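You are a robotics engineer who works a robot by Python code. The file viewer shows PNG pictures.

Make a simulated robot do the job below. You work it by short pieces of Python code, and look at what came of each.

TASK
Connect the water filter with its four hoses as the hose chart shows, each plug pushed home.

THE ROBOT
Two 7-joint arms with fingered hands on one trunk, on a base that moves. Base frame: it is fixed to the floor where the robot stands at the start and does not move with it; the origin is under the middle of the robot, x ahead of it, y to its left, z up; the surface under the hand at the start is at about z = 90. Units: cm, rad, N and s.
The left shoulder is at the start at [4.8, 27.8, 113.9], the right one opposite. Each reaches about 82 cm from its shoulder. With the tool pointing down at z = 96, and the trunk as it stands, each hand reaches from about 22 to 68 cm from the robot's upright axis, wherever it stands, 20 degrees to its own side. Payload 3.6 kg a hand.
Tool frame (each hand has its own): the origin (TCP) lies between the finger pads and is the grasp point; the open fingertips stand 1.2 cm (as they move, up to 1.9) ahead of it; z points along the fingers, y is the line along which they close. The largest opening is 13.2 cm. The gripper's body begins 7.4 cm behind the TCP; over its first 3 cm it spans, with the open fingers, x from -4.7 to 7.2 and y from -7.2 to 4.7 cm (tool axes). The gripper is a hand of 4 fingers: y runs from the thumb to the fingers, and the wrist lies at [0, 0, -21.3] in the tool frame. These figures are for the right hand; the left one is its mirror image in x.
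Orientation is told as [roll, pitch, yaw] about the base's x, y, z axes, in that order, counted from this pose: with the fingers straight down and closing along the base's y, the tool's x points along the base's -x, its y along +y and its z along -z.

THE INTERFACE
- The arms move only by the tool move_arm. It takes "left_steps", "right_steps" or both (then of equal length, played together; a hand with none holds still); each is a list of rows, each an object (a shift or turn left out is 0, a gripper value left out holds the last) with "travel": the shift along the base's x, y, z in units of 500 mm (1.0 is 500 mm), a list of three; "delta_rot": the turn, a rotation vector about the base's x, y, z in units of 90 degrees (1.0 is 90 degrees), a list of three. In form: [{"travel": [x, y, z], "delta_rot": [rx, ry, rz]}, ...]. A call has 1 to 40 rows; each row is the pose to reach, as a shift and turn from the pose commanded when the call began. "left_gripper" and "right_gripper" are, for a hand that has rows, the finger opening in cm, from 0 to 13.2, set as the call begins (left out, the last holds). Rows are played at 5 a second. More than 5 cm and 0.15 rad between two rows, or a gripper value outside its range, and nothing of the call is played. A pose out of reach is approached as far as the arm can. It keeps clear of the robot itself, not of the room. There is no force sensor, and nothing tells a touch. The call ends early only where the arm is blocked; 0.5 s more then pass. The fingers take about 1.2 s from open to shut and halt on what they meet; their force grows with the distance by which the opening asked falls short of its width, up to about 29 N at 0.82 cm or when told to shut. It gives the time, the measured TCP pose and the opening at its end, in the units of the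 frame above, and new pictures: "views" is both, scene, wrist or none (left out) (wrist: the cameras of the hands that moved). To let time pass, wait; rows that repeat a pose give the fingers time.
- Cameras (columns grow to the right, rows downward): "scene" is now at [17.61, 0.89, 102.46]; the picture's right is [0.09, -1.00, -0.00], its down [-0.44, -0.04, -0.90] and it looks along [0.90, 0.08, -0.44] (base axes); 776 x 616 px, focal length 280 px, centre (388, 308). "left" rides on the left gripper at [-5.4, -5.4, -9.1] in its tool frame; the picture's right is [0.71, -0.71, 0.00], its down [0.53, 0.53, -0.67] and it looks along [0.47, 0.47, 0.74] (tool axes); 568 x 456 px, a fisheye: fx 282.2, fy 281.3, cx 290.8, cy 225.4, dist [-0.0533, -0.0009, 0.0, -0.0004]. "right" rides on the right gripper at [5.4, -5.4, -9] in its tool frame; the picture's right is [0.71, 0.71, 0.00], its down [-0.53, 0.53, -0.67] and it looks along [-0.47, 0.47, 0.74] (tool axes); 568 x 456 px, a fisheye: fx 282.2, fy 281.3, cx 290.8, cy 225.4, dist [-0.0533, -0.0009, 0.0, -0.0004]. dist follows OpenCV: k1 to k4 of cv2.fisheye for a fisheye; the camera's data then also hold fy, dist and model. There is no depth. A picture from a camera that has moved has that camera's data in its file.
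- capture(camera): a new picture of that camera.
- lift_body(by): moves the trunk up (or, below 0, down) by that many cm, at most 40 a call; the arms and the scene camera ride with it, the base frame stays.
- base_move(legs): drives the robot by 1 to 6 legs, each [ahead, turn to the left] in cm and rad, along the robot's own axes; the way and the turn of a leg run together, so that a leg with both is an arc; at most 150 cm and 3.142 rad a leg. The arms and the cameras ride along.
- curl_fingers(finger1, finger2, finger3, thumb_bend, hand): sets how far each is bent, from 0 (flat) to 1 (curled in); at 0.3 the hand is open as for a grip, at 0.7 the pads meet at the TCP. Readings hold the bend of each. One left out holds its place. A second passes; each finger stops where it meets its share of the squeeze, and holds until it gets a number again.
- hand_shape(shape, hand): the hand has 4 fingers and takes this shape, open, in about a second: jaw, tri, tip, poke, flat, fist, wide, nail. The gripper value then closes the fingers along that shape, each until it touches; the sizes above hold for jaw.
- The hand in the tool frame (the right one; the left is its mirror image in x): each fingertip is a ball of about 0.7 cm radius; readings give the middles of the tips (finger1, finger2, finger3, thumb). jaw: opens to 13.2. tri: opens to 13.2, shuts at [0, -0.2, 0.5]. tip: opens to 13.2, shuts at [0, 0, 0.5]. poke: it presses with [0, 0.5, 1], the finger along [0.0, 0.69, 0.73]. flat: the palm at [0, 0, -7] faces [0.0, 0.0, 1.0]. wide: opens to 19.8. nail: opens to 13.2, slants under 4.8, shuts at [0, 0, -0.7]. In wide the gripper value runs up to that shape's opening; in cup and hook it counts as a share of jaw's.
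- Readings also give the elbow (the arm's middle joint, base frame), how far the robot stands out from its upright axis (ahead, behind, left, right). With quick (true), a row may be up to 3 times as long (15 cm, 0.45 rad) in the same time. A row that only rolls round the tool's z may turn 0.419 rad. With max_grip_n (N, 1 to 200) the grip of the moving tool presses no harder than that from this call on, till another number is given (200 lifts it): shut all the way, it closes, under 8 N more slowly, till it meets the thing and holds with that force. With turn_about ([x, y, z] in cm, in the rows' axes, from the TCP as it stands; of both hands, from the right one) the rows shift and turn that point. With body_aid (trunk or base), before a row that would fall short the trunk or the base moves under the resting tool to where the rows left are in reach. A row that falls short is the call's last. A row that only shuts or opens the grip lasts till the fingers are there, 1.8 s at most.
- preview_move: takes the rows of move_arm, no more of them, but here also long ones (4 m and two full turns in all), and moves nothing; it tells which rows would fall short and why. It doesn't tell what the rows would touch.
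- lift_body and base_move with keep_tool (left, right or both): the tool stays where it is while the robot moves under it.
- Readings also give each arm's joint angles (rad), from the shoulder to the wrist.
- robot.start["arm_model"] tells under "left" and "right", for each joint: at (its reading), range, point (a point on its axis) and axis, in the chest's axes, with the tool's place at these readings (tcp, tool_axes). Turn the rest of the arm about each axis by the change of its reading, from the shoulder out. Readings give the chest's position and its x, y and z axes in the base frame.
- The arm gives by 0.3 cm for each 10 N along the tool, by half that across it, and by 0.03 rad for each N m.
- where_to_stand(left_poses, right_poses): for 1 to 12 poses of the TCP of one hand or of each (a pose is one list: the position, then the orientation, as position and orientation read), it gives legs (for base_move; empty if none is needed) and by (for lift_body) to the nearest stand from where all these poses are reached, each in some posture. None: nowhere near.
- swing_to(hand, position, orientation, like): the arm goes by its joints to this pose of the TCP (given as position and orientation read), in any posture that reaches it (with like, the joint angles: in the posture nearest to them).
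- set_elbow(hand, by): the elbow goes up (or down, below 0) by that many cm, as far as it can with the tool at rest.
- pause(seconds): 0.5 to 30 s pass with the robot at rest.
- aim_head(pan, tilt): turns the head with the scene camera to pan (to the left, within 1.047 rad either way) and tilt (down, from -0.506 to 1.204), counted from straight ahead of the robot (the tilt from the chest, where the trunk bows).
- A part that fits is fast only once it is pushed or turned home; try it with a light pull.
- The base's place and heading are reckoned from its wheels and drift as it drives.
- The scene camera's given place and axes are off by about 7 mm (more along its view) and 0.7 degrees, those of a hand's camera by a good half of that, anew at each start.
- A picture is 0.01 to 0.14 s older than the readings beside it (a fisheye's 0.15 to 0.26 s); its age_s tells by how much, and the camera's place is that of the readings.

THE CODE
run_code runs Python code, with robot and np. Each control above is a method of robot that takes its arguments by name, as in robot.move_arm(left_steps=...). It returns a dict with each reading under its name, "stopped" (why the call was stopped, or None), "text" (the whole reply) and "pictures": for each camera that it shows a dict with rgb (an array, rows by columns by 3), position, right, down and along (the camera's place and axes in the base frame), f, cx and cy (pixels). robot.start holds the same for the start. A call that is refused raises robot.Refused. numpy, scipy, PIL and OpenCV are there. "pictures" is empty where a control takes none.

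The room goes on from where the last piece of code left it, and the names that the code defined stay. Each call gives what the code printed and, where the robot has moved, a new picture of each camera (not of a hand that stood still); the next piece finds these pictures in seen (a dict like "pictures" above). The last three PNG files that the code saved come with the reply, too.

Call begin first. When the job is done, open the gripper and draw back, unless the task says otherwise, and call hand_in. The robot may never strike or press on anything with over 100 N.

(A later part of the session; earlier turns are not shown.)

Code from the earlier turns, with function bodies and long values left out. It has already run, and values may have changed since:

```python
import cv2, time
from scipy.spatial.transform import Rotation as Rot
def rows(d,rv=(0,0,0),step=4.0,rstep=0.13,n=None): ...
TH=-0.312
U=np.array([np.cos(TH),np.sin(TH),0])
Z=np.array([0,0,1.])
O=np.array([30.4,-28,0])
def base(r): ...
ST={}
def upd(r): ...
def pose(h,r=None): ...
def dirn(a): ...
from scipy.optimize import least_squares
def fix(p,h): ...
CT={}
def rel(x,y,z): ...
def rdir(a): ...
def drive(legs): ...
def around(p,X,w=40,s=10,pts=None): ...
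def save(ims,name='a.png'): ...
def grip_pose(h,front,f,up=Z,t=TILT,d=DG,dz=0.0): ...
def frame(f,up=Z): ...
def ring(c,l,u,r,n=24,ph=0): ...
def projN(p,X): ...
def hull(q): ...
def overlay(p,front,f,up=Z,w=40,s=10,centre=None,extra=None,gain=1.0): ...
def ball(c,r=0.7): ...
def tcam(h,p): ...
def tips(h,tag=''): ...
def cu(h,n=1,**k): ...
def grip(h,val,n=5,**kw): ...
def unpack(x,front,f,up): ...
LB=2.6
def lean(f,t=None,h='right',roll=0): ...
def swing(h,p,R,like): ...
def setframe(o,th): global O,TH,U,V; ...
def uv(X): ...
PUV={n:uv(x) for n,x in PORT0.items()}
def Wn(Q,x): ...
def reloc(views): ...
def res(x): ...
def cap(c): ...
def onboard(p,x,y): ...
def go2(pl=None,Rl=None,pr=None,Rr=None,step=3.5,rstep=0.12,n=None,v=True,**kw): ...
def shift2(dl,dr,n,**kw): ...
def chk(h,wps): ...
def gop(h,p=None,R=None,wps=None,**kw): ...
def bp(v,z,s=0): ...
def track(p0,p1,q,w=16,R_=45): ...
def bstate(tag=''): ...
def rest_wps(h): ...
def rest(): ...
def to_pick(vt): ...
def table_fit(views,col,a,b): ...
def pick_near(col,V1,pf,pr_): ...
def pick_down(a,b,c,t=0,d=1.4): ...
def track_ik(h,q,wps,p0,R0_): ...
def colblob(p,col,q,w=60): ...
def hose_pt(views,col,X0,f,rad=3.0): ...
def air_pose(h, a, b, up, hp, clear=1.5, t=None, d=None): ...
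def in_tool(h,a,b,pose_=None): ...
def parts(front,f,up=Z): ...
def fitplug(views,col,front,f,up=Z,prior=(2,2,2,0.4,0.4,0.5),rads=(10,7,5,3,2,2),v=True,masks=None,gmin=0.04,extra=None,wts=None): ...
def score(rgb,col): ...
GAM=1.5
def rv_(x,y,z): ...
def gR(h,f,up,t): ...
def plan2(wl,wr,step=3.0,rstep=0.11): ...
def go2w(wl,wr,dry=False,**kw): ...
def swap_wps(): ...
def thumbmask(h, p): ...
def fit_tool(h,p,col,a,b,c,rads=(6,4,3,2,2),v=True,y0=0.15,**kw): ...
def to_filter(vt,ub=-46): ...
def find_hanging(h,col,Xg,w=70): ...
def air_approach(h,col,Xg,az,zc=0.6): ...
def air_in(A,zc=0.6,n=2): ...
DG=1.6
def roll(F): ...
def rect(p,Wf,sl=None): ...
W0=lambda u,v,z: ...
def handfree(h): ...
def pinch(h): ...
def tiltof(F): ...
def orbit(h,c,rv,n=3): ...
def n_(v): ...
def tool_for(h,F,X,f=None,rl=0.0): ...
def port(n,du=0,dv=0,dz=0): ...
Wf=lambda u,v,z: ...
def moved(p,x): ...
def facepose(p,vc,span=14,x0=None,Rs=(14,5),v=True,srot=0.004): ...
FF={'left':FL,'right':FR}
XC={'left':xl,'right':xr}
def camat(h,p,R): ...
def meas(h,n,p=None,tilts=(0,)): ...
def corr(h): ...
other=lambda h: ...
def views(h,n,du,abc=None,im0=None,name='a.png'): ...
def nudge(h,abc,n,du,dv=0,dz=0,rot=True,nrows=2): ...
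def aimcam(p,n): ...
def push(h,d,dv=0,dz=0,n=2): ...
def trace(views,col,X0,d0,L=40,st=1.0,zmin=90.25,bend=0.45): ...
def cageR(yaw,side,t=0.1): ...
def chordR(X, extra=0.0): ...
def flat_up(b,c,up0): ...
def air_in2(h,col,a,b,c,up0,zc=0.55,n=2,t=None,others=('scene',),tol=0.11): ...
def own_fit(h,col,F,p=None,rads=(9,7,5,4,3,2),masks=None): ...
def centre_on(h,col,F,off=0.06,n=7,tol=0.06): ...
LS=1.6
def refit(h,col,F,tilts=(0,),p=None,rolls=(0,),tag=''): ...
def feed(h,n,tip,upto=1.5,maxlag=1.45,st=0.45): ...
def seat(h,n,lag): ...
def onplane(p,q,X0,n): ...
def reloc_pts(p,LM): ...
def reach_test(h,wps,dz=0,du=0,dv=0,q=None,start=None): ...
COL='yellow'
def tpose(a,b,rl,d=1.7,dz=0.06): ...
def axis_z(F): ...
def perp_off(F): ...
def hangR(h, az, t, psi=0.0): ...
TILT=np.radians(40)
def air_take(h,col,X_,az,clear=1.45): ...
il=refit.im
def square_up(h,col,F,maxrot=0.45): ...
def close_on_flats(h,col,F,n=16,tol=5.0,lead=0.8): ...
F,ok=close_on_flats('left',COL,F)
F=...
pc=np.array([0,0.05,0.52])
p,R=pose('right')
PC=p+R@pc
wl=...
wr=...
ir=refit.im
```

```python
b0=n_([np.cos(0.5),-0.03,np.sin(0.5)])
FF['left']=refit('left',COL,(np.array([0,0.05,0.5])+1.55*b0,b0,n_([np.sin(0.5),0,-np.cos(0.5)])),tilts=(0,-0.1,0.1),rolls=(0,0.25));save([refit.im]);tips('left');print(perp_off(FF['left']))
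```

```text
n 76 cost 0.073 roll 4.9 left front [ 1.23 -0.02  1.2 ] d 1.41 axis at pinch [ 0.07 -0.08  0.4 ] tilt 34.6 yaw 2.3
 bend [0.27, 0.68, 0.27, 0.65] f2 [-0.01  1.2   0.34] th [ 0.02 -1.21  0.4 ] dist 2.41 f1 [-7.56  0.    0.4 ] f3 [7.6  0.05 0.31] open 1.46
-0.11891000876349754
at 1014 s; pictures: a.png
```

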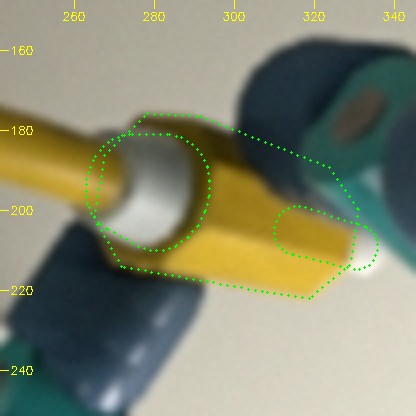

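```python
score_old=score
def chroma(rgb,col):
    a=cv2.GaussianBlur(rgb.astype(np.float32),(0,0),0.7);r,g,b=a[...,0],a[...,1],a[...,2]
    if col=='red': s=(r-np.maximum(g,b))/(r+8);return np.clip((s-0.2)/0.4,0,1)
    if col=='yellow': s=(np.minimum(r,g)-b)/(np.maximum(r,g)+8);return np.clip((s-0.15)/0.35,0,1)
    if col=='blue': s=(b-np.maximum(r,g))/(b+8);return np.clip((s-0.3)/0.22,0,1)
    if col=='black': return np.clip((75-a.mean(2))/45,0,1)*np.clip(1.5-(b-r)/10,0,1)
def fit2(views,col,front,f,up=Z,prior=(2,2,2,0.4,0.4,0.5),rads=(7,5,3,2,2),masks=None,extra=None,wts=None,v=False):
    CS=[chroma(p['rgb'],col) for p in views];LI=[cv2.GaussianBlur((p['rgb'].astype(np.float32)/255)**GAM,(0,0),0.5) for p in views]
    x=np.zeros(6);front=np.array(front,float)
    for rad in rads:
        fr_,f_,u_=unpack(x,front,f,up);P_=parts(fr_,f_,u_);obs=[]
        for vi,(p,cs,li) in enumerate(zip(views,CS,LI)):
            qa=projN(p,np.vstack([P_[0],P_[2]]));hb=hull(qa[:16]).astype(np.float32)
            hc=hull(projN(p,np.vstack([P_[2],ring(fr_-6*f_,*frame(f_,u_)[1:],0.4)]))).astype(np.float32)
            vd=fr_-LB*f_-p['position'];rear=(vd@f_)/np.linalg.norm(vd)>0.25;S=[]
            for part in((0,1) if rear and rad<=3 else (0,)):
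                off=16*part;q=qa[16:] if part else qa[:16]
                idx=cv2.convexHull(q.astype(np.float32),returnPoints=False).ravel();cen=q.mean(0)
                for i,j in zip(idx,np.roll(idx,-1)):
                    d=q[j]-q[i];L=np.linalg.norm(d)
                    if L<(0.5 if part else 2) or (part and max(i,j)>=24): continue
                    n=np.array([d[1],-d[0]])/L;n*=np.sign(n@(q[i]-cen))*(-1 if part else 1);m_=max(1,int(L/1.5))
                    for k in (np.arange(m_)+0.5)/m_:
                        c=q[i]+k*d;cc=(float(c[0]),float(c[1]))
                        if part==0 and cv2.pointPolygonTest(hc,cc,True)>-1.5: continue
                        if part==1 and cv2.pointPolygonTest(hb,cc,True)<3: continue
                        if c.min()<14 or c[0]>cs.shape[1]-15 or c[1]>cs.shape[0]-15: continue
                        if masks is not None and masks[vi] is not None and not masks[vi][int(c[1]),int(c[0])]: continue
                        S.append((i+off,j+off,k,*n,*c))
            if not S: continue
            S=np.array(S);ts=np.arange(-rad-4,rad+4.01,0.25);pt=(S[:,None,5:7]+ts[None,:,None]*S[:,None,3:5]).astype(np.float32)
            pc=cv2.remap(cs,pt[...,0],pt[...,1],cv2.INTER_LINEAR);pl_=cv2.remap(li,pt[...,0],pt[...,1],cv2.INTER_LINEAR)
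            for s,a,l in zip(S,pc,pl_):
                g=np.zeros(len(ts));g[6:-6]=a[:-12]-a[12:];g[abs(ts)>rad+1]=0;m=g.argmax()
                if g[m]<0.35: continue
                lo,hi=max(0,m-9),min(len(ts)-1,m+10);dv=l[lo]-l[hi];nv=np.linalg.norm(dv)
                if nv<0.02: continue
                pr=l@dv/nv;gg=np.zeros(len(ts));gg[3:-3]=pr[:-6]-pr[6:];gg[abs(np.arange(len(ts))-m)>8]=0;m2=gg.argmax()
                w=np.clip(gg-0.6*gg[m2],0,None)
                if w.sum()<=0: continue
                tt=(w*ts).sum()/w.sum();obs.append((vi,*s[:5],*(s[5:7]+tt*s[3:5])))
        ob=np.array(obs);vi,ii,jj=ob[:,:3].astype(int).T;wv=np.ones(len(ob)) if wts is None else np.array(wts)[vi]
        def res(x):
            un=unpack(x,front,f,up);B=parts(*un);B=np.vstack([B[0],B[2]]);Q=np.array([projN(p,B) for p in views]);c=Q[vi,ii]+ob[:,3:4]*(Q[vi,jj]-Q[vi,ii])
            return np.r_[((c-ob[:,6:8])*ob[:,4:6]).sum(1)*wv,x/np.array(prior),[] if extra is None else extra(*un)]
        so=least_squares(res,x,loss='soft_l1' if rad>3 else 'cauchy',f_scale=0.7);x=so.x
    fit2.cost=so.cost/len(ob);fit2.ob=ob;return unpack(x,front,f,up)
def refit(h,col,F,tilts=(0,),p=None,rolls=(0,),tag='',sy=0.05):
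    p=cap(h) if p is None else p;best=None;c0=np.array([0,0.1,0.5]);sg=1 if h=='left' else -1
    t=np.array(ST[h+'_fingertips']);y0=(t[1][1]+t[3][1])/2+(0.09 if h=='right' else 0.0)
    if np.linalg.norm(t[1]-t[3])<1.6: raise RuntimeError('plug lost '+h)
    for dt in tilts:
      for dr_ in rolls:
        rot=Rot.from_rotvec([0,-dt*sg,0])
        def extra(a,b,c):
            s=-a[0]/b[0];return [((a+s*b)[1]-y0)/sy]
        try: out=fit2([tcam(h,p)],col,c0+rot.apply(F[0]-c0),rot.apply(F[1]),rot.apply(Rot.from_rotvec(F[1]*dr_).apply(F[2])),masks=[thumbmask(h,p)] if col!='blue' else [thumbpoly(h)],extra=extra)
        except Exception as e: print('err',e);continue
        sc=fit2.cost+3.0/len(fit2.ob)
        if best is None or sc<best[0]: best=(sc,out,len(fit2.ob),fit2.cost,fit2.ob)
    print(tag,'n',best[2],'cost %.3f'%best[3],'roll',roll(best[1]),'off %.2f'%perp_off(best[1]),end=' ');in_tool(h,best[1][0],best[1][1],(np.zeros(3),np.eye(3)))
    im=overlay(tcam(h,p),*best[1],centre=c0,s=4,w=52,gain=1.3);q=projN(CT[h],c0)[0].astype(int)
    for o in best[4]: cv2.circle(im,tuple(((o[6:8]-q+52.5)*4).astype(int)),1,(255,0,255),-1)
    refit.im=im;refit.p=p;refit.cost=best[3]
    if best[2]<35: raise RuntimeError('plug not seen')
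    return best[1]
pL_=refit.p
FF['left']=refit('left',COL,(np.array([0,0.05,0.5])+1.55*b0,b0,n_([np.sin(0.5),0,-np.cos(0.5)])),p=pL_,tilts=(0,0.1));il=refit.im
FF['right']=refit('right',COL,FF['right'],p=fix(seen['right'],'right') if 'right' in seen else None);save([cv2.resize(i,None,fx=1.6,fy=1.6) for i in(il,refit.im)])
```

```text
Traceback (most recent call last):
  File "code158", line 68, in <module>
    pL_=refit.p
        ^^^^^^^
AttributeError: 'function' object has no attribute 'p'
at 1014 s; pictures: none, as the robot has not moved
```

```python
FF['left']=refit('left',COL,(np.array([0,0.05,0.5])+1.55*b0,b0,n_([np.sin(0.5),0,-np.cos(0.5)])),tilts=(0,0.1));il=refit.im
FF['right']=refit('right',COL,FF['right']);save([cv2.resize(i,None,fx=1.6,fy=1.6) for i in(il,refit.im)])
```

```text
n 86 cost 0.032 roll 5.7 off 0.01 left front [1.31 0.   1.3 ] d 1.54 axis at pinch [-0.01  0.04  0.51] tilt 30.9 yaw -1.4
 n 80 cost 0.028 roll -14.3 off 0.13 right front [-1.59  0.06  0.95] d 1.65 axis at pinch [0.02 0.11 0.62] tilt 11.5 yaw -1.8
at 1014 s; pictures: a.png
```

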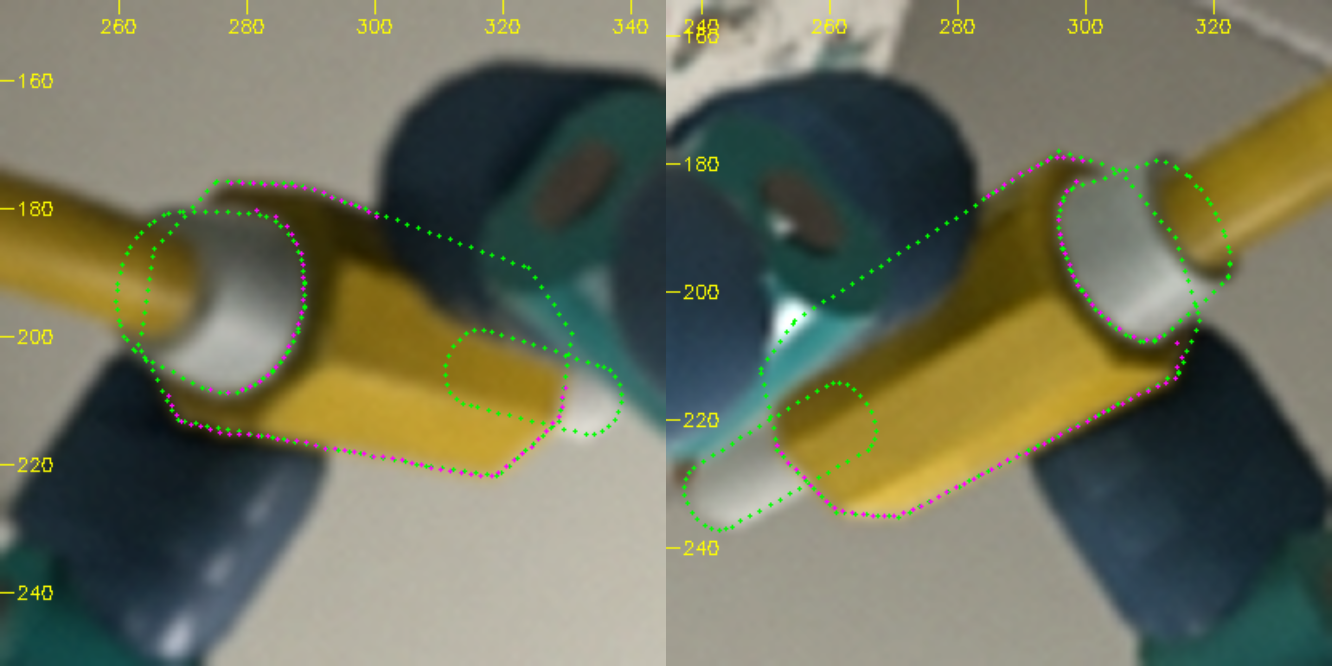

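```python
to_filter(105,ub=-50)
pr,pl=cap('right'),cap('left')
FF['left']=refit('left',COL,FF['left'],p=pl,tilts=(0,-0.1));il=refit.im
FF['right']=refit('right',COL,FF['right'],p=pr);save([il,refit.im])
_O,_TH=O.copy(),TH
reloc([pr,pl]);print(base(ST))
```

```text
base None [-32.44  96.41   1.58]
base None [-32.66 103.23   0.06]
base None [-50.92 102.54   0.  ]
 n 86 cost 0.059 roll 3.1 off 0.08 left front [1.49 0.01 1.19] d 1.64 axis at pinch [-0.03  0.07  0.58] tilt 22.1 yaw -2.2
 n 80 cost 0.051 roll -13.5 off 0.21 right front [-1.7   0.07  0.95] d 1.75 axis at pinch [0.02 0.13 0.71] tilt 7.9 yaw -2.0
reloc [125, 70] inl 66 med 0.62 shift [-0.98  0.37  0.19] turn 0.0194
(np.float64(-49.80609879748803), np.float64(104.14103793819082), np.float64(-0.01865770763332314))
at 1028 s; pictures: scene, right, left, a.png
```

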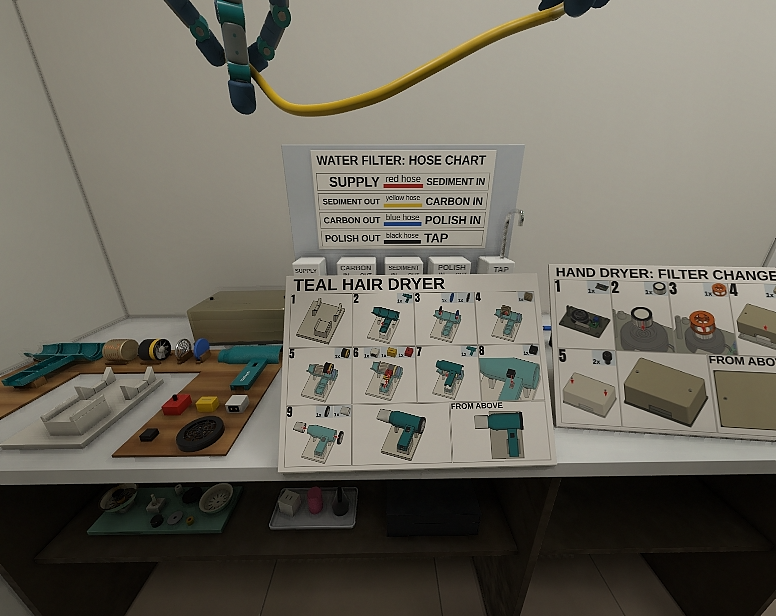

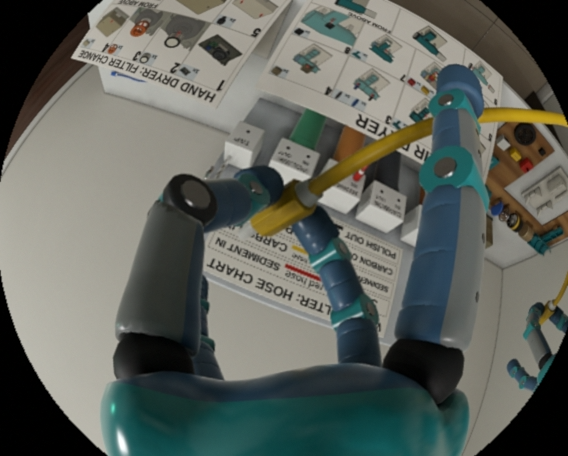

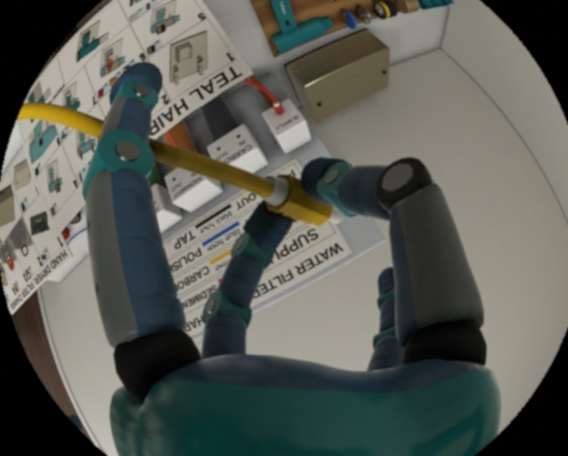

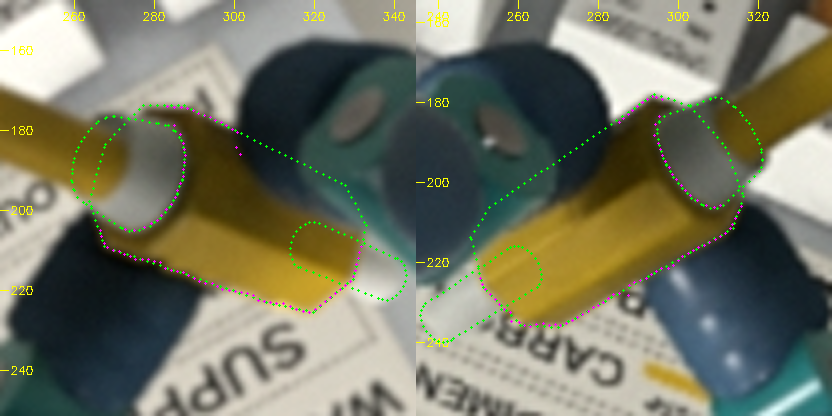

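```python
grip('right',0.5,1,max_grip_n=7)
wl=[(rel(49,12,146),gR('left',rv_(0.8,0.4,0.5),Z,0.5)),(rel(49,7,152),gR('left',rv_(0.55,0,0.83),Z,0.6)),(rel(50,2,157),hangR('left',-0.5,0.45,0.15)),(rel(51,1,158),hangR('left',-0.5,0.85,0.15))]
wr=[(rel(47,-16,134),gR('right',rv_(0.4,-1,0),Z,0.15)),(rel(46,-12,124),gR('right',rv_(0.1,-.7,-.7),rv_(0,-.7,.7),0.15)),(rel(46,-5,120.5),gR('right',rv_(0,-0.25,-1),rv_(0,-1,0),0.15)),(rel(47,-2,119.6),gR('right',rv_(-0.1,-0.08,-1),rv_(0,-1,0),0.15))]
print([round(np.linalg.norm(a[0]-b[0]),1) for a,b in zip(wl,wr)])
go2w(wl,wr,step=3.5,rstep=0.13)
upd(robot.pause(seconds=0.5))
print('span %.2f'%np.linalg.norm(pinch('left')-pinch('right')))
FF['left']=refit('left',COL,FF['left'],tilts=(0,0.15));il=refit.im
FF['right']=refit('right',COL,FF['right']);save([il,refit.im])
```

```text
grip 0.5 bend [0.18, 0.67, 0.28, 0.67] f2 [0.02 1.16 0.67] th [ 0.04 -1.19  0.51] dist 2.36 f1 [8.29 0.06 0.12] f3 [-7.44 -0.03  0.38] open 0.98
[np.float64(30.5), np.float64(34.0), np.float64(37.4), np.float64(38.7)]
left uvz [  1.3  104.09 157.85] rpy [-2.94  0.71 -0.22] q [ 2.    0.71 -1.8   1.92 -0.6  -1.54  0.56] elb [-17.88 136.93 154.5 ] stop None
right uvz [ -2.75 101.25 119.5 ] rpy [-0.41  1.33 -1.99] q [ 0.89  0.75 -0.95  1.62  2.34 -0.71  0.4 ] elb [-22.95  59.36 125.03] stop None
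span 39.15
 n 85 cost 0.034 roll 2.2 off 0.08 left front [1.42 0.05 1.34] d 1.65 axis at pinch [-0.04  0.08  0.57] tilt 27.9 yaw -1.1
 n 85 cost 0.134 roll 21.5 off -0.29 right front [-1.28 -0.23  0.44] d 1.24 axis at pinch [-0.06 -0.25  0.22] tilt 10.2 yaw 1.0
at 1036 s; pictures: scene, right, left, a.png
```

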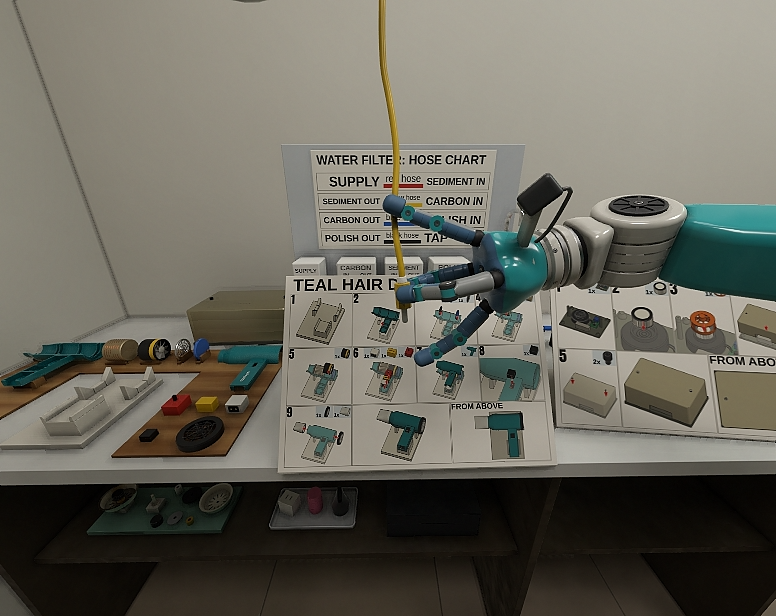

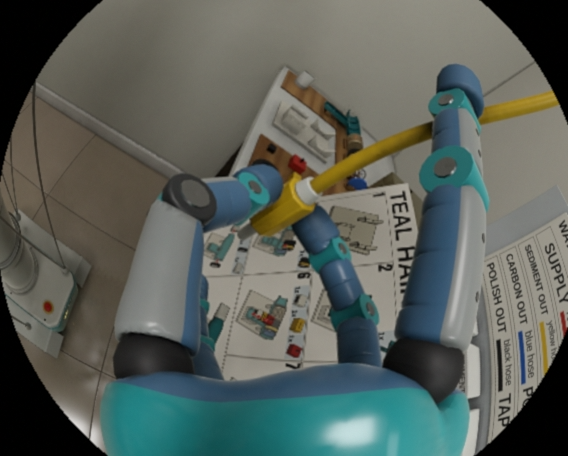

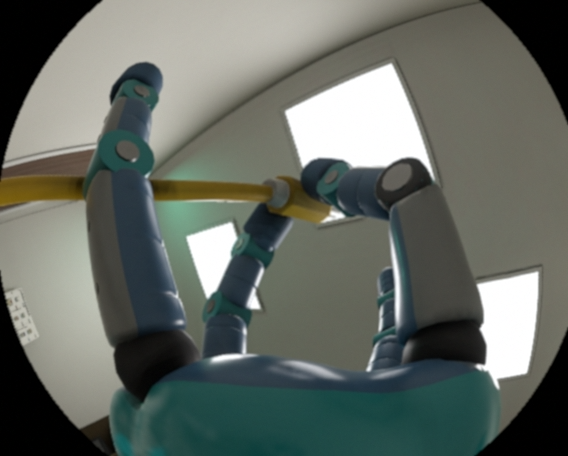

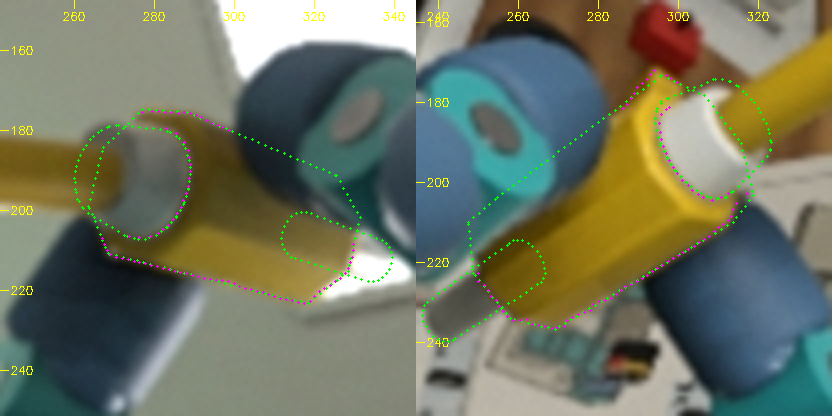

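```python
grip('right',3.4,4)
p,R=pose('right')
p_,R_=grip_pose('right',rel(50,-12,119.5),-Z,rdir(-1.57),t=TILT,d=DG)
gop('right',wps=[(p-6*R[:,2],R),(p_,R_)],step=3,rstep=0.13);upd(robot.pause(seconds=1.0))
FF['left']=refit('left',COL,FF['left'],tilts=(0,0.1));il=refit.im
s_,l_,X_=find_hanging('right',COL,rel(53,0,117.5),w=30)
print([(X_-rel(0,0,0))@rdir(0),(X_-rel(0,0,0))@rdir(1.5708),X_[2]])
save([cv2.resize(il,(400,400)),around(s_,X_,50,4),around(l_,X_,50,4)])
```

```text
grip 3.4 bend [0.05, 0.6, 0.05, 0.6] f2 [-0.06  2.42  0.41] th [-0.04 -2.33  0.52] dist 4.75 f1 [ 9.67 -0.06 -1.06] f3 [-9.66  0.01 -0.86] open 3.34
right uvz [  0.1   90.9  121.39] rpy [ 0.    0.87 -1.59] q [ 1.17  1.   -1.09  1.62  2.15 -0.97  0.62] elb [-22.25  55.71 135.39] stop None
 n 81 cost 0.031 roll 1.3 off 0.07 left front [1.37 0.05 1.43] d 1.65 axis at pinch [-0.04  0.08  0.56] tilt 31.7 yaw -1.0
[np.float64(54.28235999702229), np.float64(0.0793556451984278), np.float64(118.32376715242908)]
at 1045 s; pictures: scene, right, a.png
```

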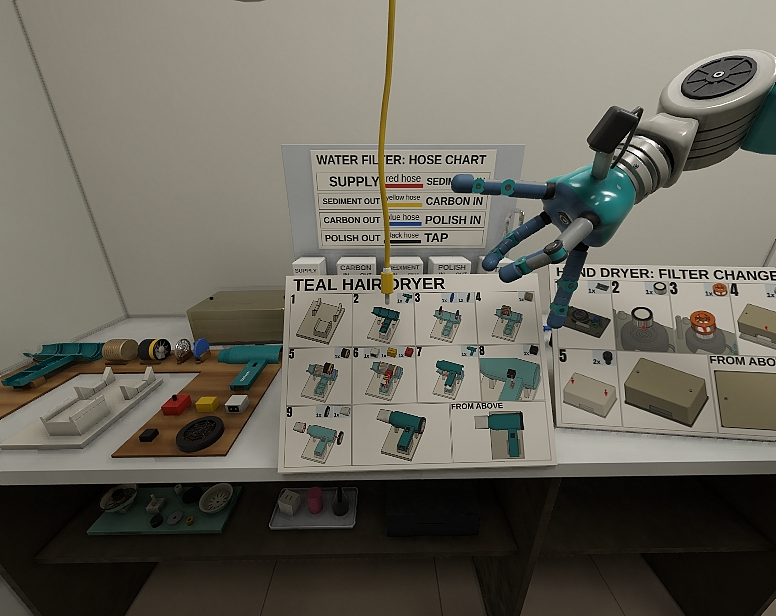

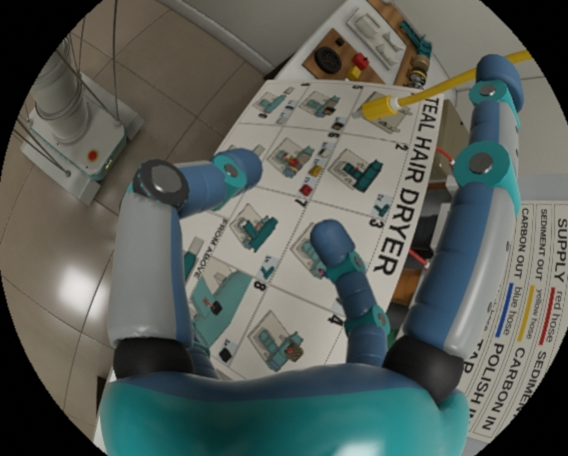

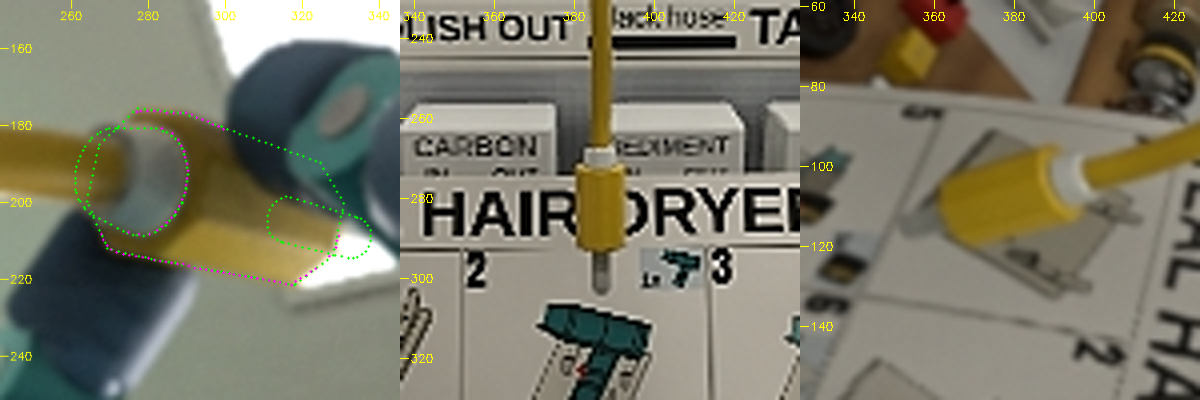

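```python
def air_take(h,col,X_,az,clear=1.45,off=0.08):
    up0=rdir(az);s_,l_=cap('scene'),cap(h)
    a,b,c=fitplug([s_,l_],col,X_-1.3*Z,-Z,up0,gmin=0.02)
    hp=hose_pt([s_,l_],col,a-10.5*b,b)
    p_,R_,up=air_pose(h,a,b,flat_up(b,c,up0),hp,clear=clear)
    gop(h,p_+6.0*up,R_,step=3,v=False);upd(robot.pause(seconds=0.5))
    s_,l_=cap('scene'),cap(h);best=None
    for r0 in(0,0.39):
        o=fitplug([s_,l_],col,a,b,Rot.from_rotvec(b*r0).apply(c),rads=(7,5,4,3,2,2),gmin=0.02,wts=[0.6,1])
        if best is None or fitplug.cost<best[0]: best=(fitplug.cost,o)
    a2,b2,c2=best[1];hp=hose_pt([s_,l_],col,a2-10.5*b2,b2,rad=2.5) if 0 else hp+(a2-a)
    ims=[overlay(H,a2,b2,c2,centre=a2-1.3*b,s=4,w=52) for H in(s_,l_)];save(ims)
    assert np.linalg.norm(a2-a)<1.2 and abs(b2[2])>0.96
    p_,R_,up=air_pose(h,a2,b2,flat_up(b2,c2,up0),hp,clear=clear)
    gop(h,wps=[(p_+4*up,R_),(p_+1.5*up,R_),(p_+0.6*up,R_),(p_+0.1*up,R_)],step=1.5,v=False);upd(robot.pause(seconds=0.6))
    t,R=pose(h);F=square_up(h,col,(R.T@(a2-t),R.T@b2,R.T@c2));F=centre_on(h,col,F,off=off)
    save(ims+[own_fit.im]);return F
F=air_take('right',COL,X_,-1.57)
FF['left']=refit('left',COL,FF['left'])
```

```text
fit n [25 64] med 0.10 collar -0.05 dx [-0.01  0.03  0.33  0.01 -0.01 -0.2 ]
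hose offset -3.12 at 8.9, yaw 0.260
fit n [32 94] med 0.08 collar -0.15 dx [ 0.03 -0.06 -0.34 -0.   -0.01 -0.14]
fit n [33 94] med 0.08 collar -0.15 dx [ 0.02 -0.06 -0.34 -0.   -0.01  0.24]
hose offset -3.52 at 8.9, yaw 0.260
roll 3.4 turn -0.06
up 0.32 along 0.23 y 0.19 roll 1.2 n 113
up 0.10 along 0.06 y 0.10 roll 1.1 n 116
up 0.02 along 0.03 y 0.07 roll 1.9 n 116
 n 80 cost 0.033 roll 1.3 off 0.07 left front [1.37 0.05 1.43] d 1.65 axis at pinch [-0.04  0.08  0.56] tilt 31.6 yaw -1.0
at 1052 s; pictures: scene, right, a.png
```

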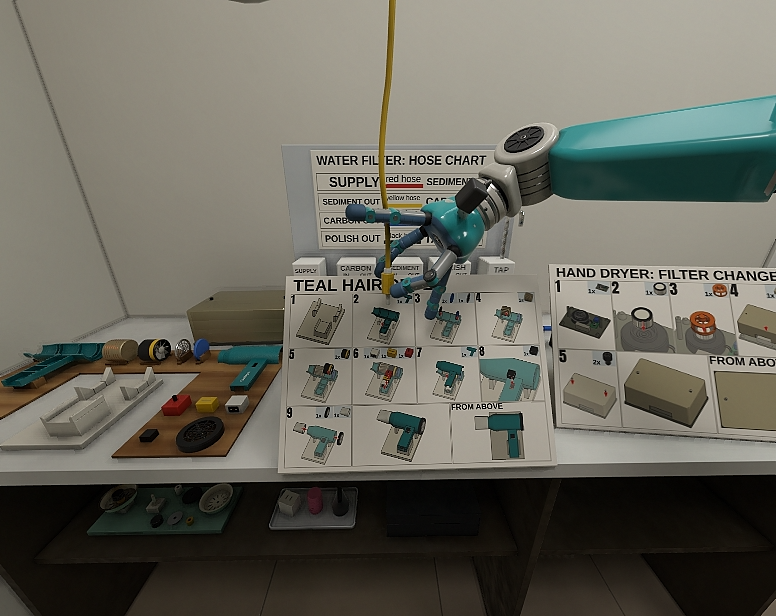

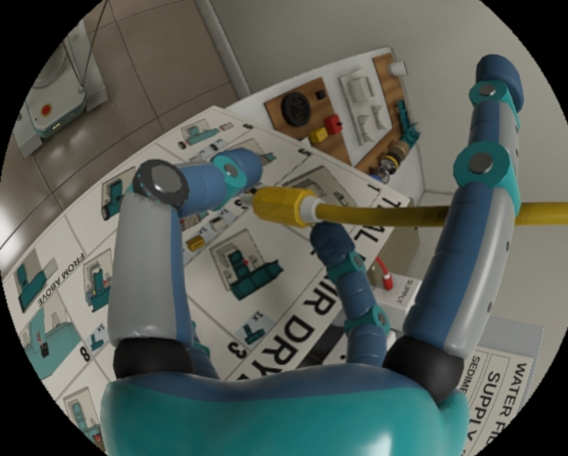

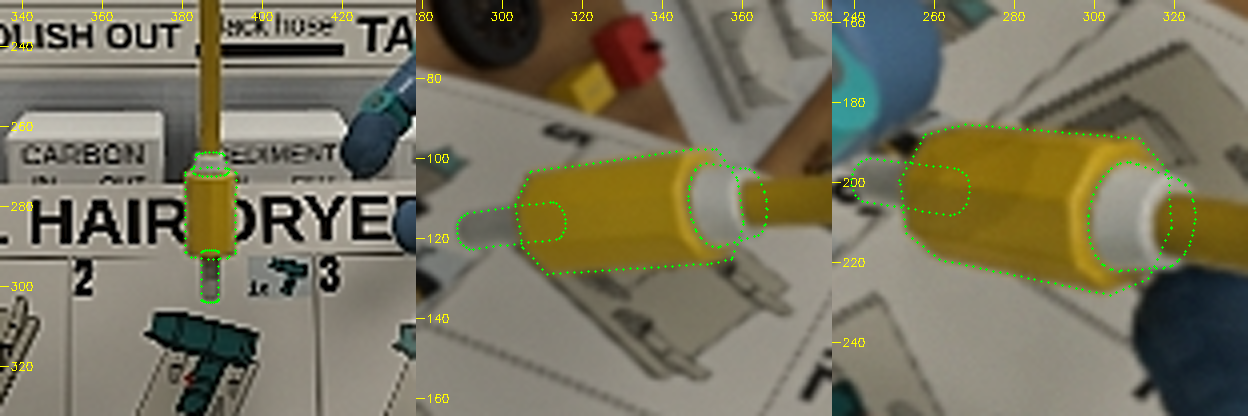

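```python
grip('right',0.5,7,max_grip_n=5)
t,R=pose('right');orbit('right',pinch('right'),np.cross(R@n_(F[1]*[1,0,1]),R@F[1])*0.55,n=1)
grip('right',0.5,2,max_grip_n=14)
b0=n_(F[1]*[1,0.2,1]);FF['right']=refit('right',COL,(np.array([0,0.12,0.55])+1.6*b0,b0,F[2]));ir=refit.im
assert -0.06<perp_off(FF['right'])<0.17
for i in range(4):
    upd(robot.move_arm(right_steps=rows([0,0,-0.3]-0.8*rdir(0),n=1)));upd(robot.pause(seconds=0.5))
    print('span %.2f'%np.linalg.norm(pinch('left')-pinch('right')))
    FF['left']=refit('left',COL,FF['left'],tilts=(0,0.12));il=refit.im
    if tiltof(FF['left'])>42 or np.linalg.norm(pinch('left')-pinch('right'))>40.7: break
FF['right']=refit('right',COL,FF['right']);save([il,ir,refit.im])
```

```text
grip 0.5 bend [0.14, 0.67, 0.2, 0.66] f2 [-0.06  1.32  0.48] th [-0.01 -1.29  0.52] dist 2.61 f1 [ 8.76  0.   -0.23] f3 [-8.25 -0.06  0.15] open 1.4
grip 0.5 bend [0.18, 0.67, 0.25, 0.66] f2 [-0.02  1.19  0.41] th [ 0.01 -1.05  0.36] dist 2.24 f1 [8.53 0.01 0.05] f3 [-7.78  0.    0.3 ] open 1.36
 n 78 cost 0.050 roll 7.0 off -0.01 right front [-1.19 -0.1   1.4 ] d 1.48 axis at pinch [-0.03  0.16  0.51] tilt 37.5 yaw -10.3
span 40.40
 n 80 cost 0.035 roll 2.3 off 0.04 left front [1.29 0.02 1.41] d 1.58 axis at pinch [-0.02  0.05  0.53] tilt 33.7 yaw -1.1
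span 40.47
 n 75 cost 0.034 roll 3.3 off 0.03 left front [1.16 0.   1.49] d 1.53 axis at pinch [-0.02  0.04  0.52] tilt 39.5 yaw -1.2
span 40.78
 n 69 cost 0.031 roll 4.1 off -0.01 left front [ 1.13 -0.08  1.49] d 1.50 axis at pinch [0.  0.  0.5] tilt 41.5 yaw -3.3
 n 80 cost 0.118 roll 5.8 off -0.01 right front [-1.17 -0.09  1.36] d 1.45 axis at pinch [-0.03  0.16  0.51] tilt 36.7 yaw -9.9
at 1062 s; pictures: scene, right, a.png
```

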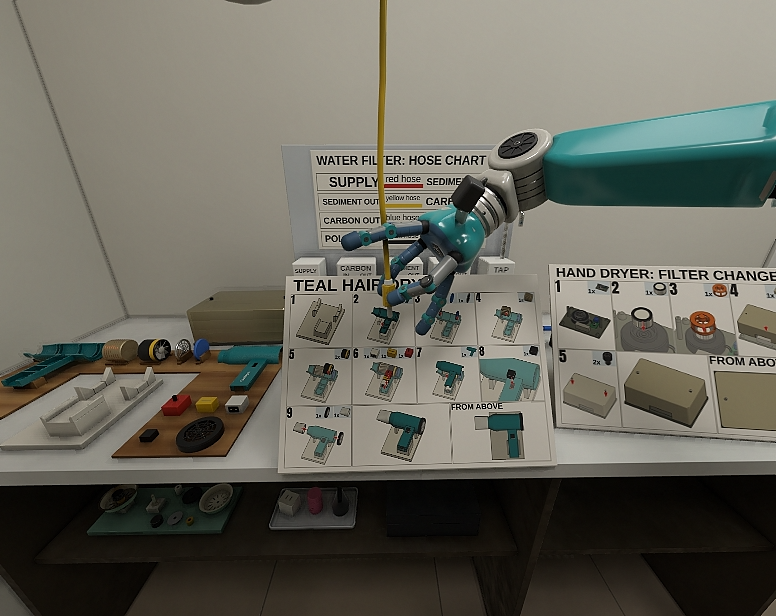

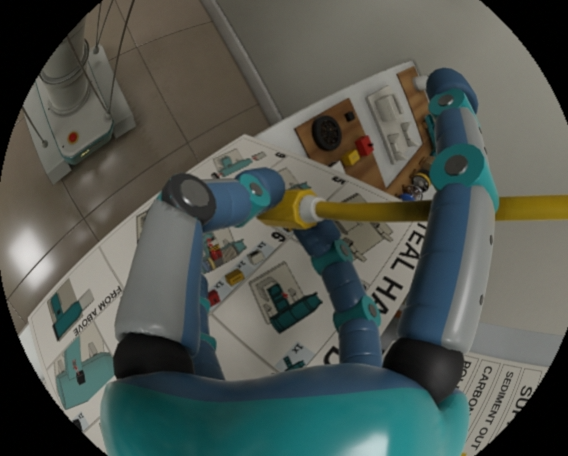

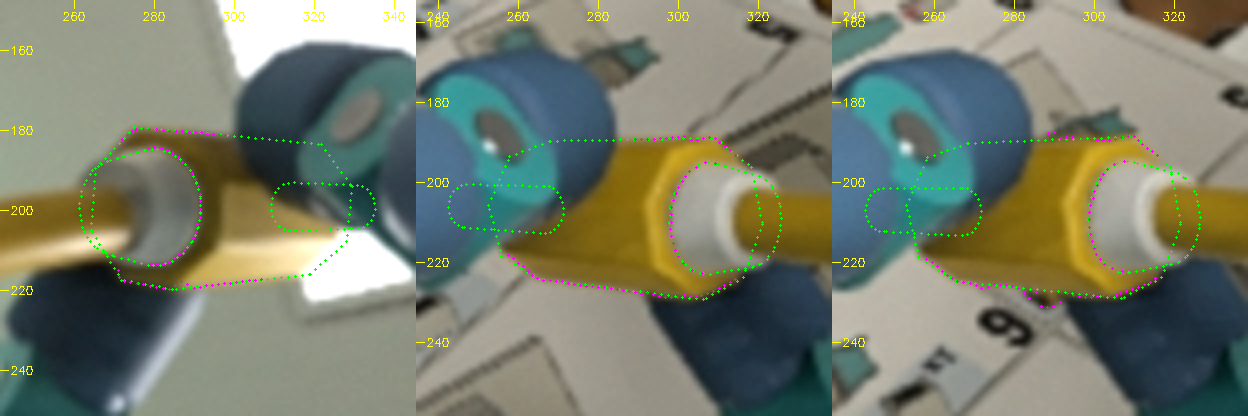

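```python
def to_carry():
    T_=np.radians(39)
    wl=[(rel(51,5,155),gR('left',rv_(0.25,0.0,0.97),rv_(-1,0.2,0.2),T_)),(rel(50,8,151),gR('left',rv_(0.6,0.15,0.78),Z,T_)),(rel(50,12,145),gR('left',rv_(0.8,0.35,0.55),Z,T_)),(rel(52,14,136),gR('left',rv_(0.85,0.42,0.35),Z,T_))]
    wr=[(rel(48,-3,120),gR('right',rv_(0.05,-0.2,-1),rv_(0,-1,0.2),T_)),(rel(47,-7,123),gR('right',rv_(0.35,-0.45,-0.8),rv_(0.1,-0.85,0.5),T_)),(rel(49,-11,129),gR('right',rv_(0.6,-0.65,-0.35),rv_(0.1,-0.4,0.9),T_)),(rel(52,-14,134),gR('right',rv_(0.9,-0.43,-0.1),Z,T_))]
    upd(robot.move_arm(left_steps=rows([0,0,0],n=1),right_steps=rows([0,0,0.7],n=1),left_gripper=0.5,right_gripper=0.5,max_grip_n=18))
    go2w(wl,wr,step=3.5,rstep=0.13)
def both(tilts=(0,-0.12)):
    ims=[];P_={}
    for h in('left','right'):
        P_[h]=cap(h);FF[h]=refit(h,COL,FF[h],p=P_[h],tilts=tilts);ims.append(refit.im)
    save(ims);return P_
def safe_reloc(views):
    o,th=O.copy(),TH;x=reloc(views)
    if np.linalg.norm(x[:3])>2.5 or abs(x[3])>0.035: setframe(o,th);raise RuntimeError('reloc doubtful')
    print(np.round(base(ST),3))
to_carry()
u,v,h=base(ST);drive([[-25.3-u,-h]])
P_=both();safe_reloc([P_['right'],P_['left']])
```

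```text
left uvz [  2.56 117.37 136.1 ] rpy [-0.    1.04 -2.7 ] q [ 2.05  0.72 -1.66  1.95  1.1  -1.7   0.5 ] elb [-18.6  136.65 155.74] stop None
right uvz [  1.72  89.16 134.09] rpy [ 0.01 -0.58 -0.47] q [ 1.98  0.8  -1.54  1.76  1.48 -1.54  0.21] elb [-19.85  67.52 154.66] stop None
base None [-25.17 103.88  -0.01]
 n 86 cost 0.070 roll 2.3 off 0.00 left front [ 1.12 -0.02  1.4 ] d 1.44 axis at pinch [-0.    0.01  0.5 ] tilt 38.6 yaw -0.9
 n 85 cost 0.052 roll 6.9 off 0.01 right front [-1.32  0.03  1.17] d 1.48 axis at pinch [-0.01  0.14  0.51] tilt 26.5 yaw -4.5
reloc [142, 100] inl 107 med 0.74 shift [0.17 0.15 0.06] turn -0.0027
[-25.3  103.52  -0.  ]
at 1072 s; pictures: scene, right, left, a.png
```

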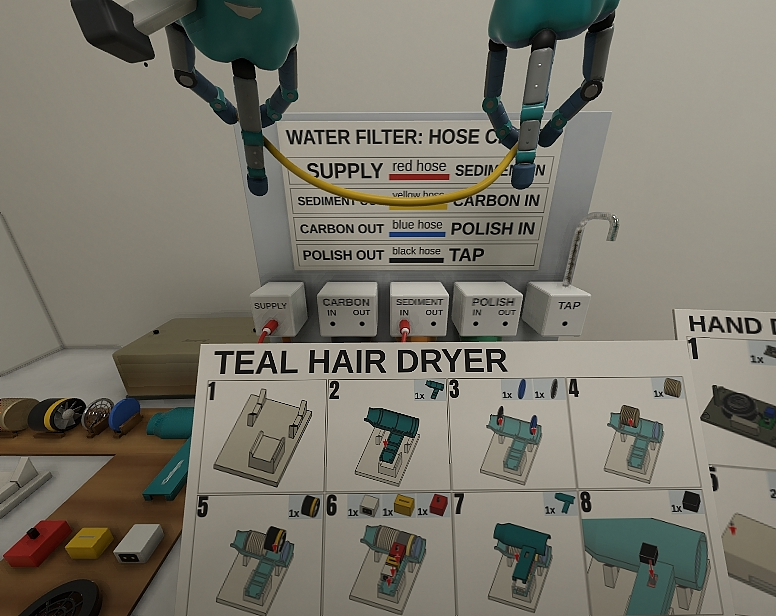

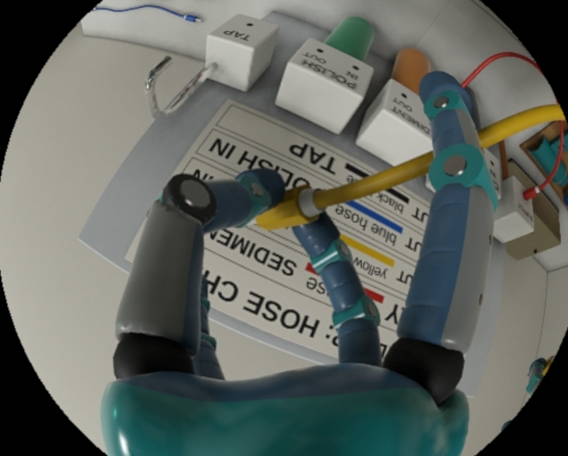

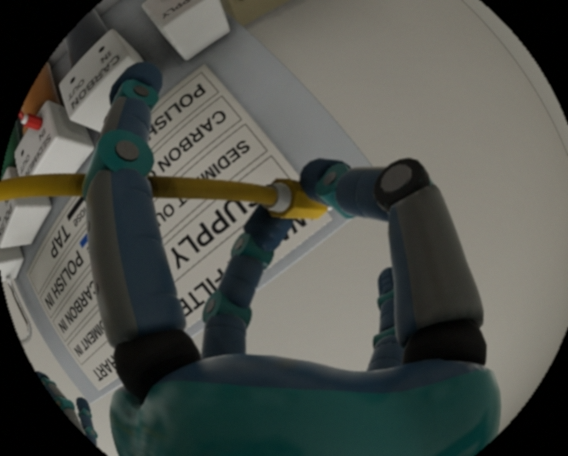

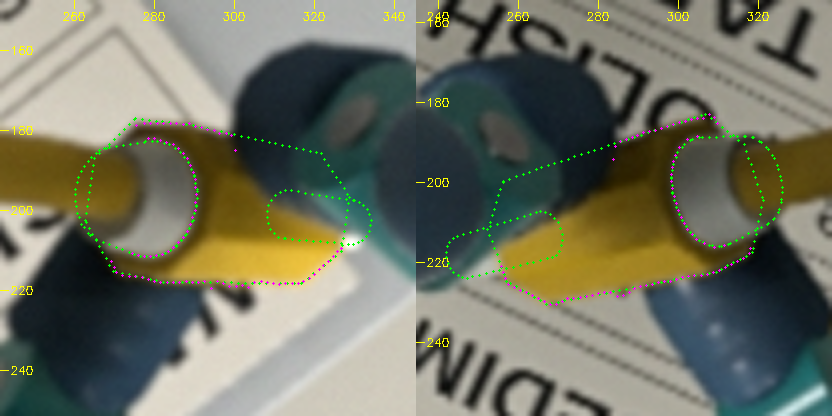

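```python
cu('right',1,finger1=0,finger3=0)
nup=lambda az,e: np.cos(e)*dirn(az)+np.sin(e)*Z
wl=[tool_for('left',FF['left'],port('sedOUT',-6,19,32),nup(0.3,0.5)),tool_for('left',FF['left'],port('sedOUT',-6,18,25),nup(0.2,0.5))]
wr=[tool_for('right',FF['right'],port('sedOUT',-4,-3,13),nup(-0.25,0.25)),tool_for('right',FF['right'],port('sedOUT',-3,0,5),nup(-0.05,0.25))]
go2w(wl,wr,step=3)
upd(robot.pause(seconds=0.5));P_=both(tilts=(0,0.12));tips('right')
```

```text
{'finger1': 0, 'finger3': 0} bend [0.07, 0.67, 0.04, 0.66] f2 [0.05 1.2  0.54] th [ 0.01 -1.05  0.36] dist 2.26 f1 [ 9.54  0.04 -1.01] f3 [-9.75 -0.05 -1.12] open 8.11
left uvz [ 26.38 114.48 134.54] rpy [-0.03  1.17  3.3 ] q [ 2.01  0.73 -1.72  2.09  0.81 -1.58  0.5 ] elb [  5.17 136.97 154.91] stop None
right uvz [ 29.2   96.55 114.92] rpy [-0.02 -0.71  0.05] q [ 1.67  0.58 -1.74  1.76  0.89 -1.15  0.19] elb [  9.23  70.92 143.62] stop None
 n 88 cost 0.071 roll 2.5 off 0.00 left front [ 1.16 -0.01  1.37] d 1.45 axis at pinch [-0.    0.01  0.5 ] tilt 36.9 yaw -0.9
 n 84 cost 0.055 roll 6.5 off 0.01 right front [-1.35  0.08  1.14] d 1.49 axis at pinch [-0.    0.16  0.51] tilt 24.7 yaw -3.1
 bend [0.08, 0.67, 0.04, 0.66] f2 [0.05 1.2  0.54] th [ 0.01 -1.05  0.36] dist 2.26 f1 [ 9.54  0.04 -1.01] f3 [-9.75 -0.05 -1.12] open 8.11
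at 1080 s; pictures: scene, right, left, a.png
```

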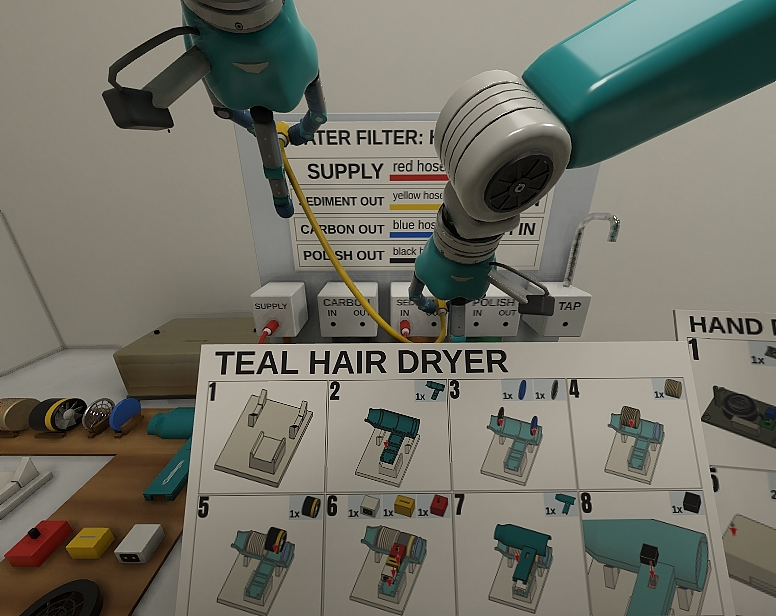

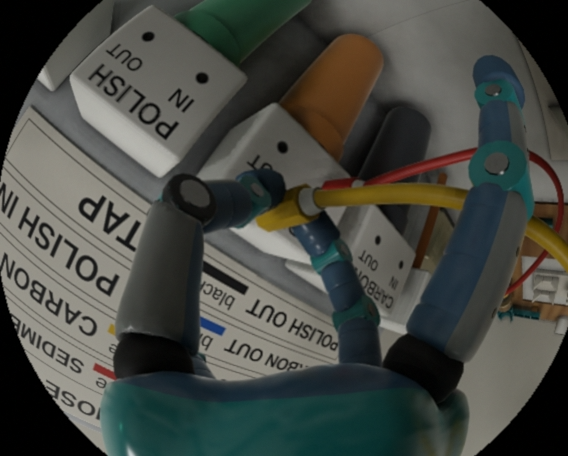

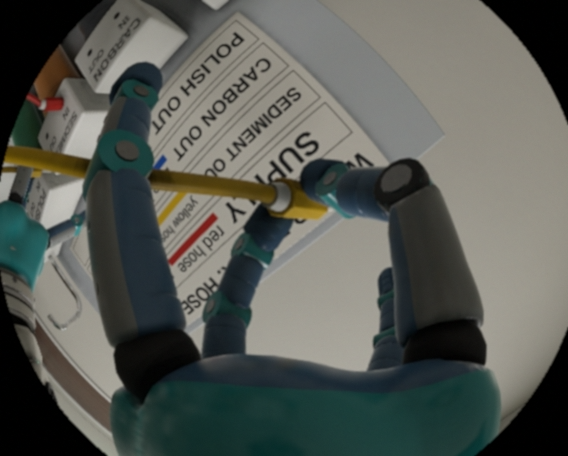

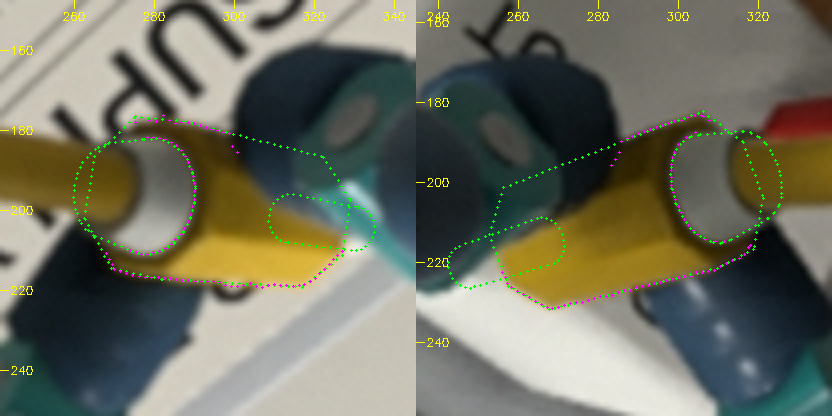

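```python
XC['right']=np.zeros(6);XC['left']=np.zeros(6)
gop('right',*tool_for('right',FF['right'],port('sedOUT',-2.6,0,0)),step=2,v=False);upd(robot.pause(seconds=0.5))
a,b,c,tip=meas('right','sedOUT',tilts=(0,))
nudge('right',(a,b,c),'sedOUT',-0.35,nrows=2);upd(robot.pause(seconds=0.5))
a,b,c,tip=meas('right','sedOUT')
def views(h,n,du,abc,im0,name='a.png'):
    o=other(h);po=cap(o);s_=cap('scene');x=facepose(s_,98,span=26,x0=XC['scene'],Rs=(10,5),v=False)
    if x is not None: XC['scene']=x
    s_=moved(s_,XC['scene']);x=facepose(po,PUV[n][1],span=20,x0=XC[o],v=False)
    if x is not None: XC[o]=x
    po=moved(po,XC[o]);ex=[parts(port(n,du-LS),U)[1]];a,b,c=abc
    ims=[overlay(po,a,b,c,w=20,s=10,gain=1.3,centre=port(n,-0.8),extra=ex),overlay(s_,a,b,c,w=20,s=10,centre=port(n,-0.8),extra=ex,gain=1.2),overlay(meas.pm,a,b,c,w=40,s=5,centre=a,extra=ex,gain=1.4),cv2.resize(im0,(400,400))]
    save(ims,name)
views('right','sedOUT',tip[0],(a,b,c),refit.im)
```

```text
n 85 cost 0.067 roll 6.7 off 0.03 right front [-1.36  0.08  1.21] d 1.53 axis at pinch [0.   0.18 0.54] tilt 26.1 yaw -3.8
face n 119 inl 115 med 0.33 shift uvz [-0.001, 0.106, -0.002] rot [-0.0012, -0.0002, -0.0006]
=> right sedOUT stem tip du,dv,dz [-0.997, 0.163, -0.013] yaw -0.7 pitch -1.1 clock 1082.2
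   n 85 cost 0.056 roll 5.4 off -0.03 right front [-1.24  0.03  1.16] d 1.40 axis at pinch [-0.02  0.1   0.48] tilt 29.1 yaw -2.9
face n 114 inl 106 med 0.37 shift uvz [0.085, 0.247, 0.009] rot [-0.0011, -0.0003, -0.0004]
=> right sedOUT stem tip du,dv,dz [-0.453, 0.053, -0.135] yaw 1.0 pitch -3.0 clock 1084.3
at 1086 s; pictures: scene, right, a.png
```

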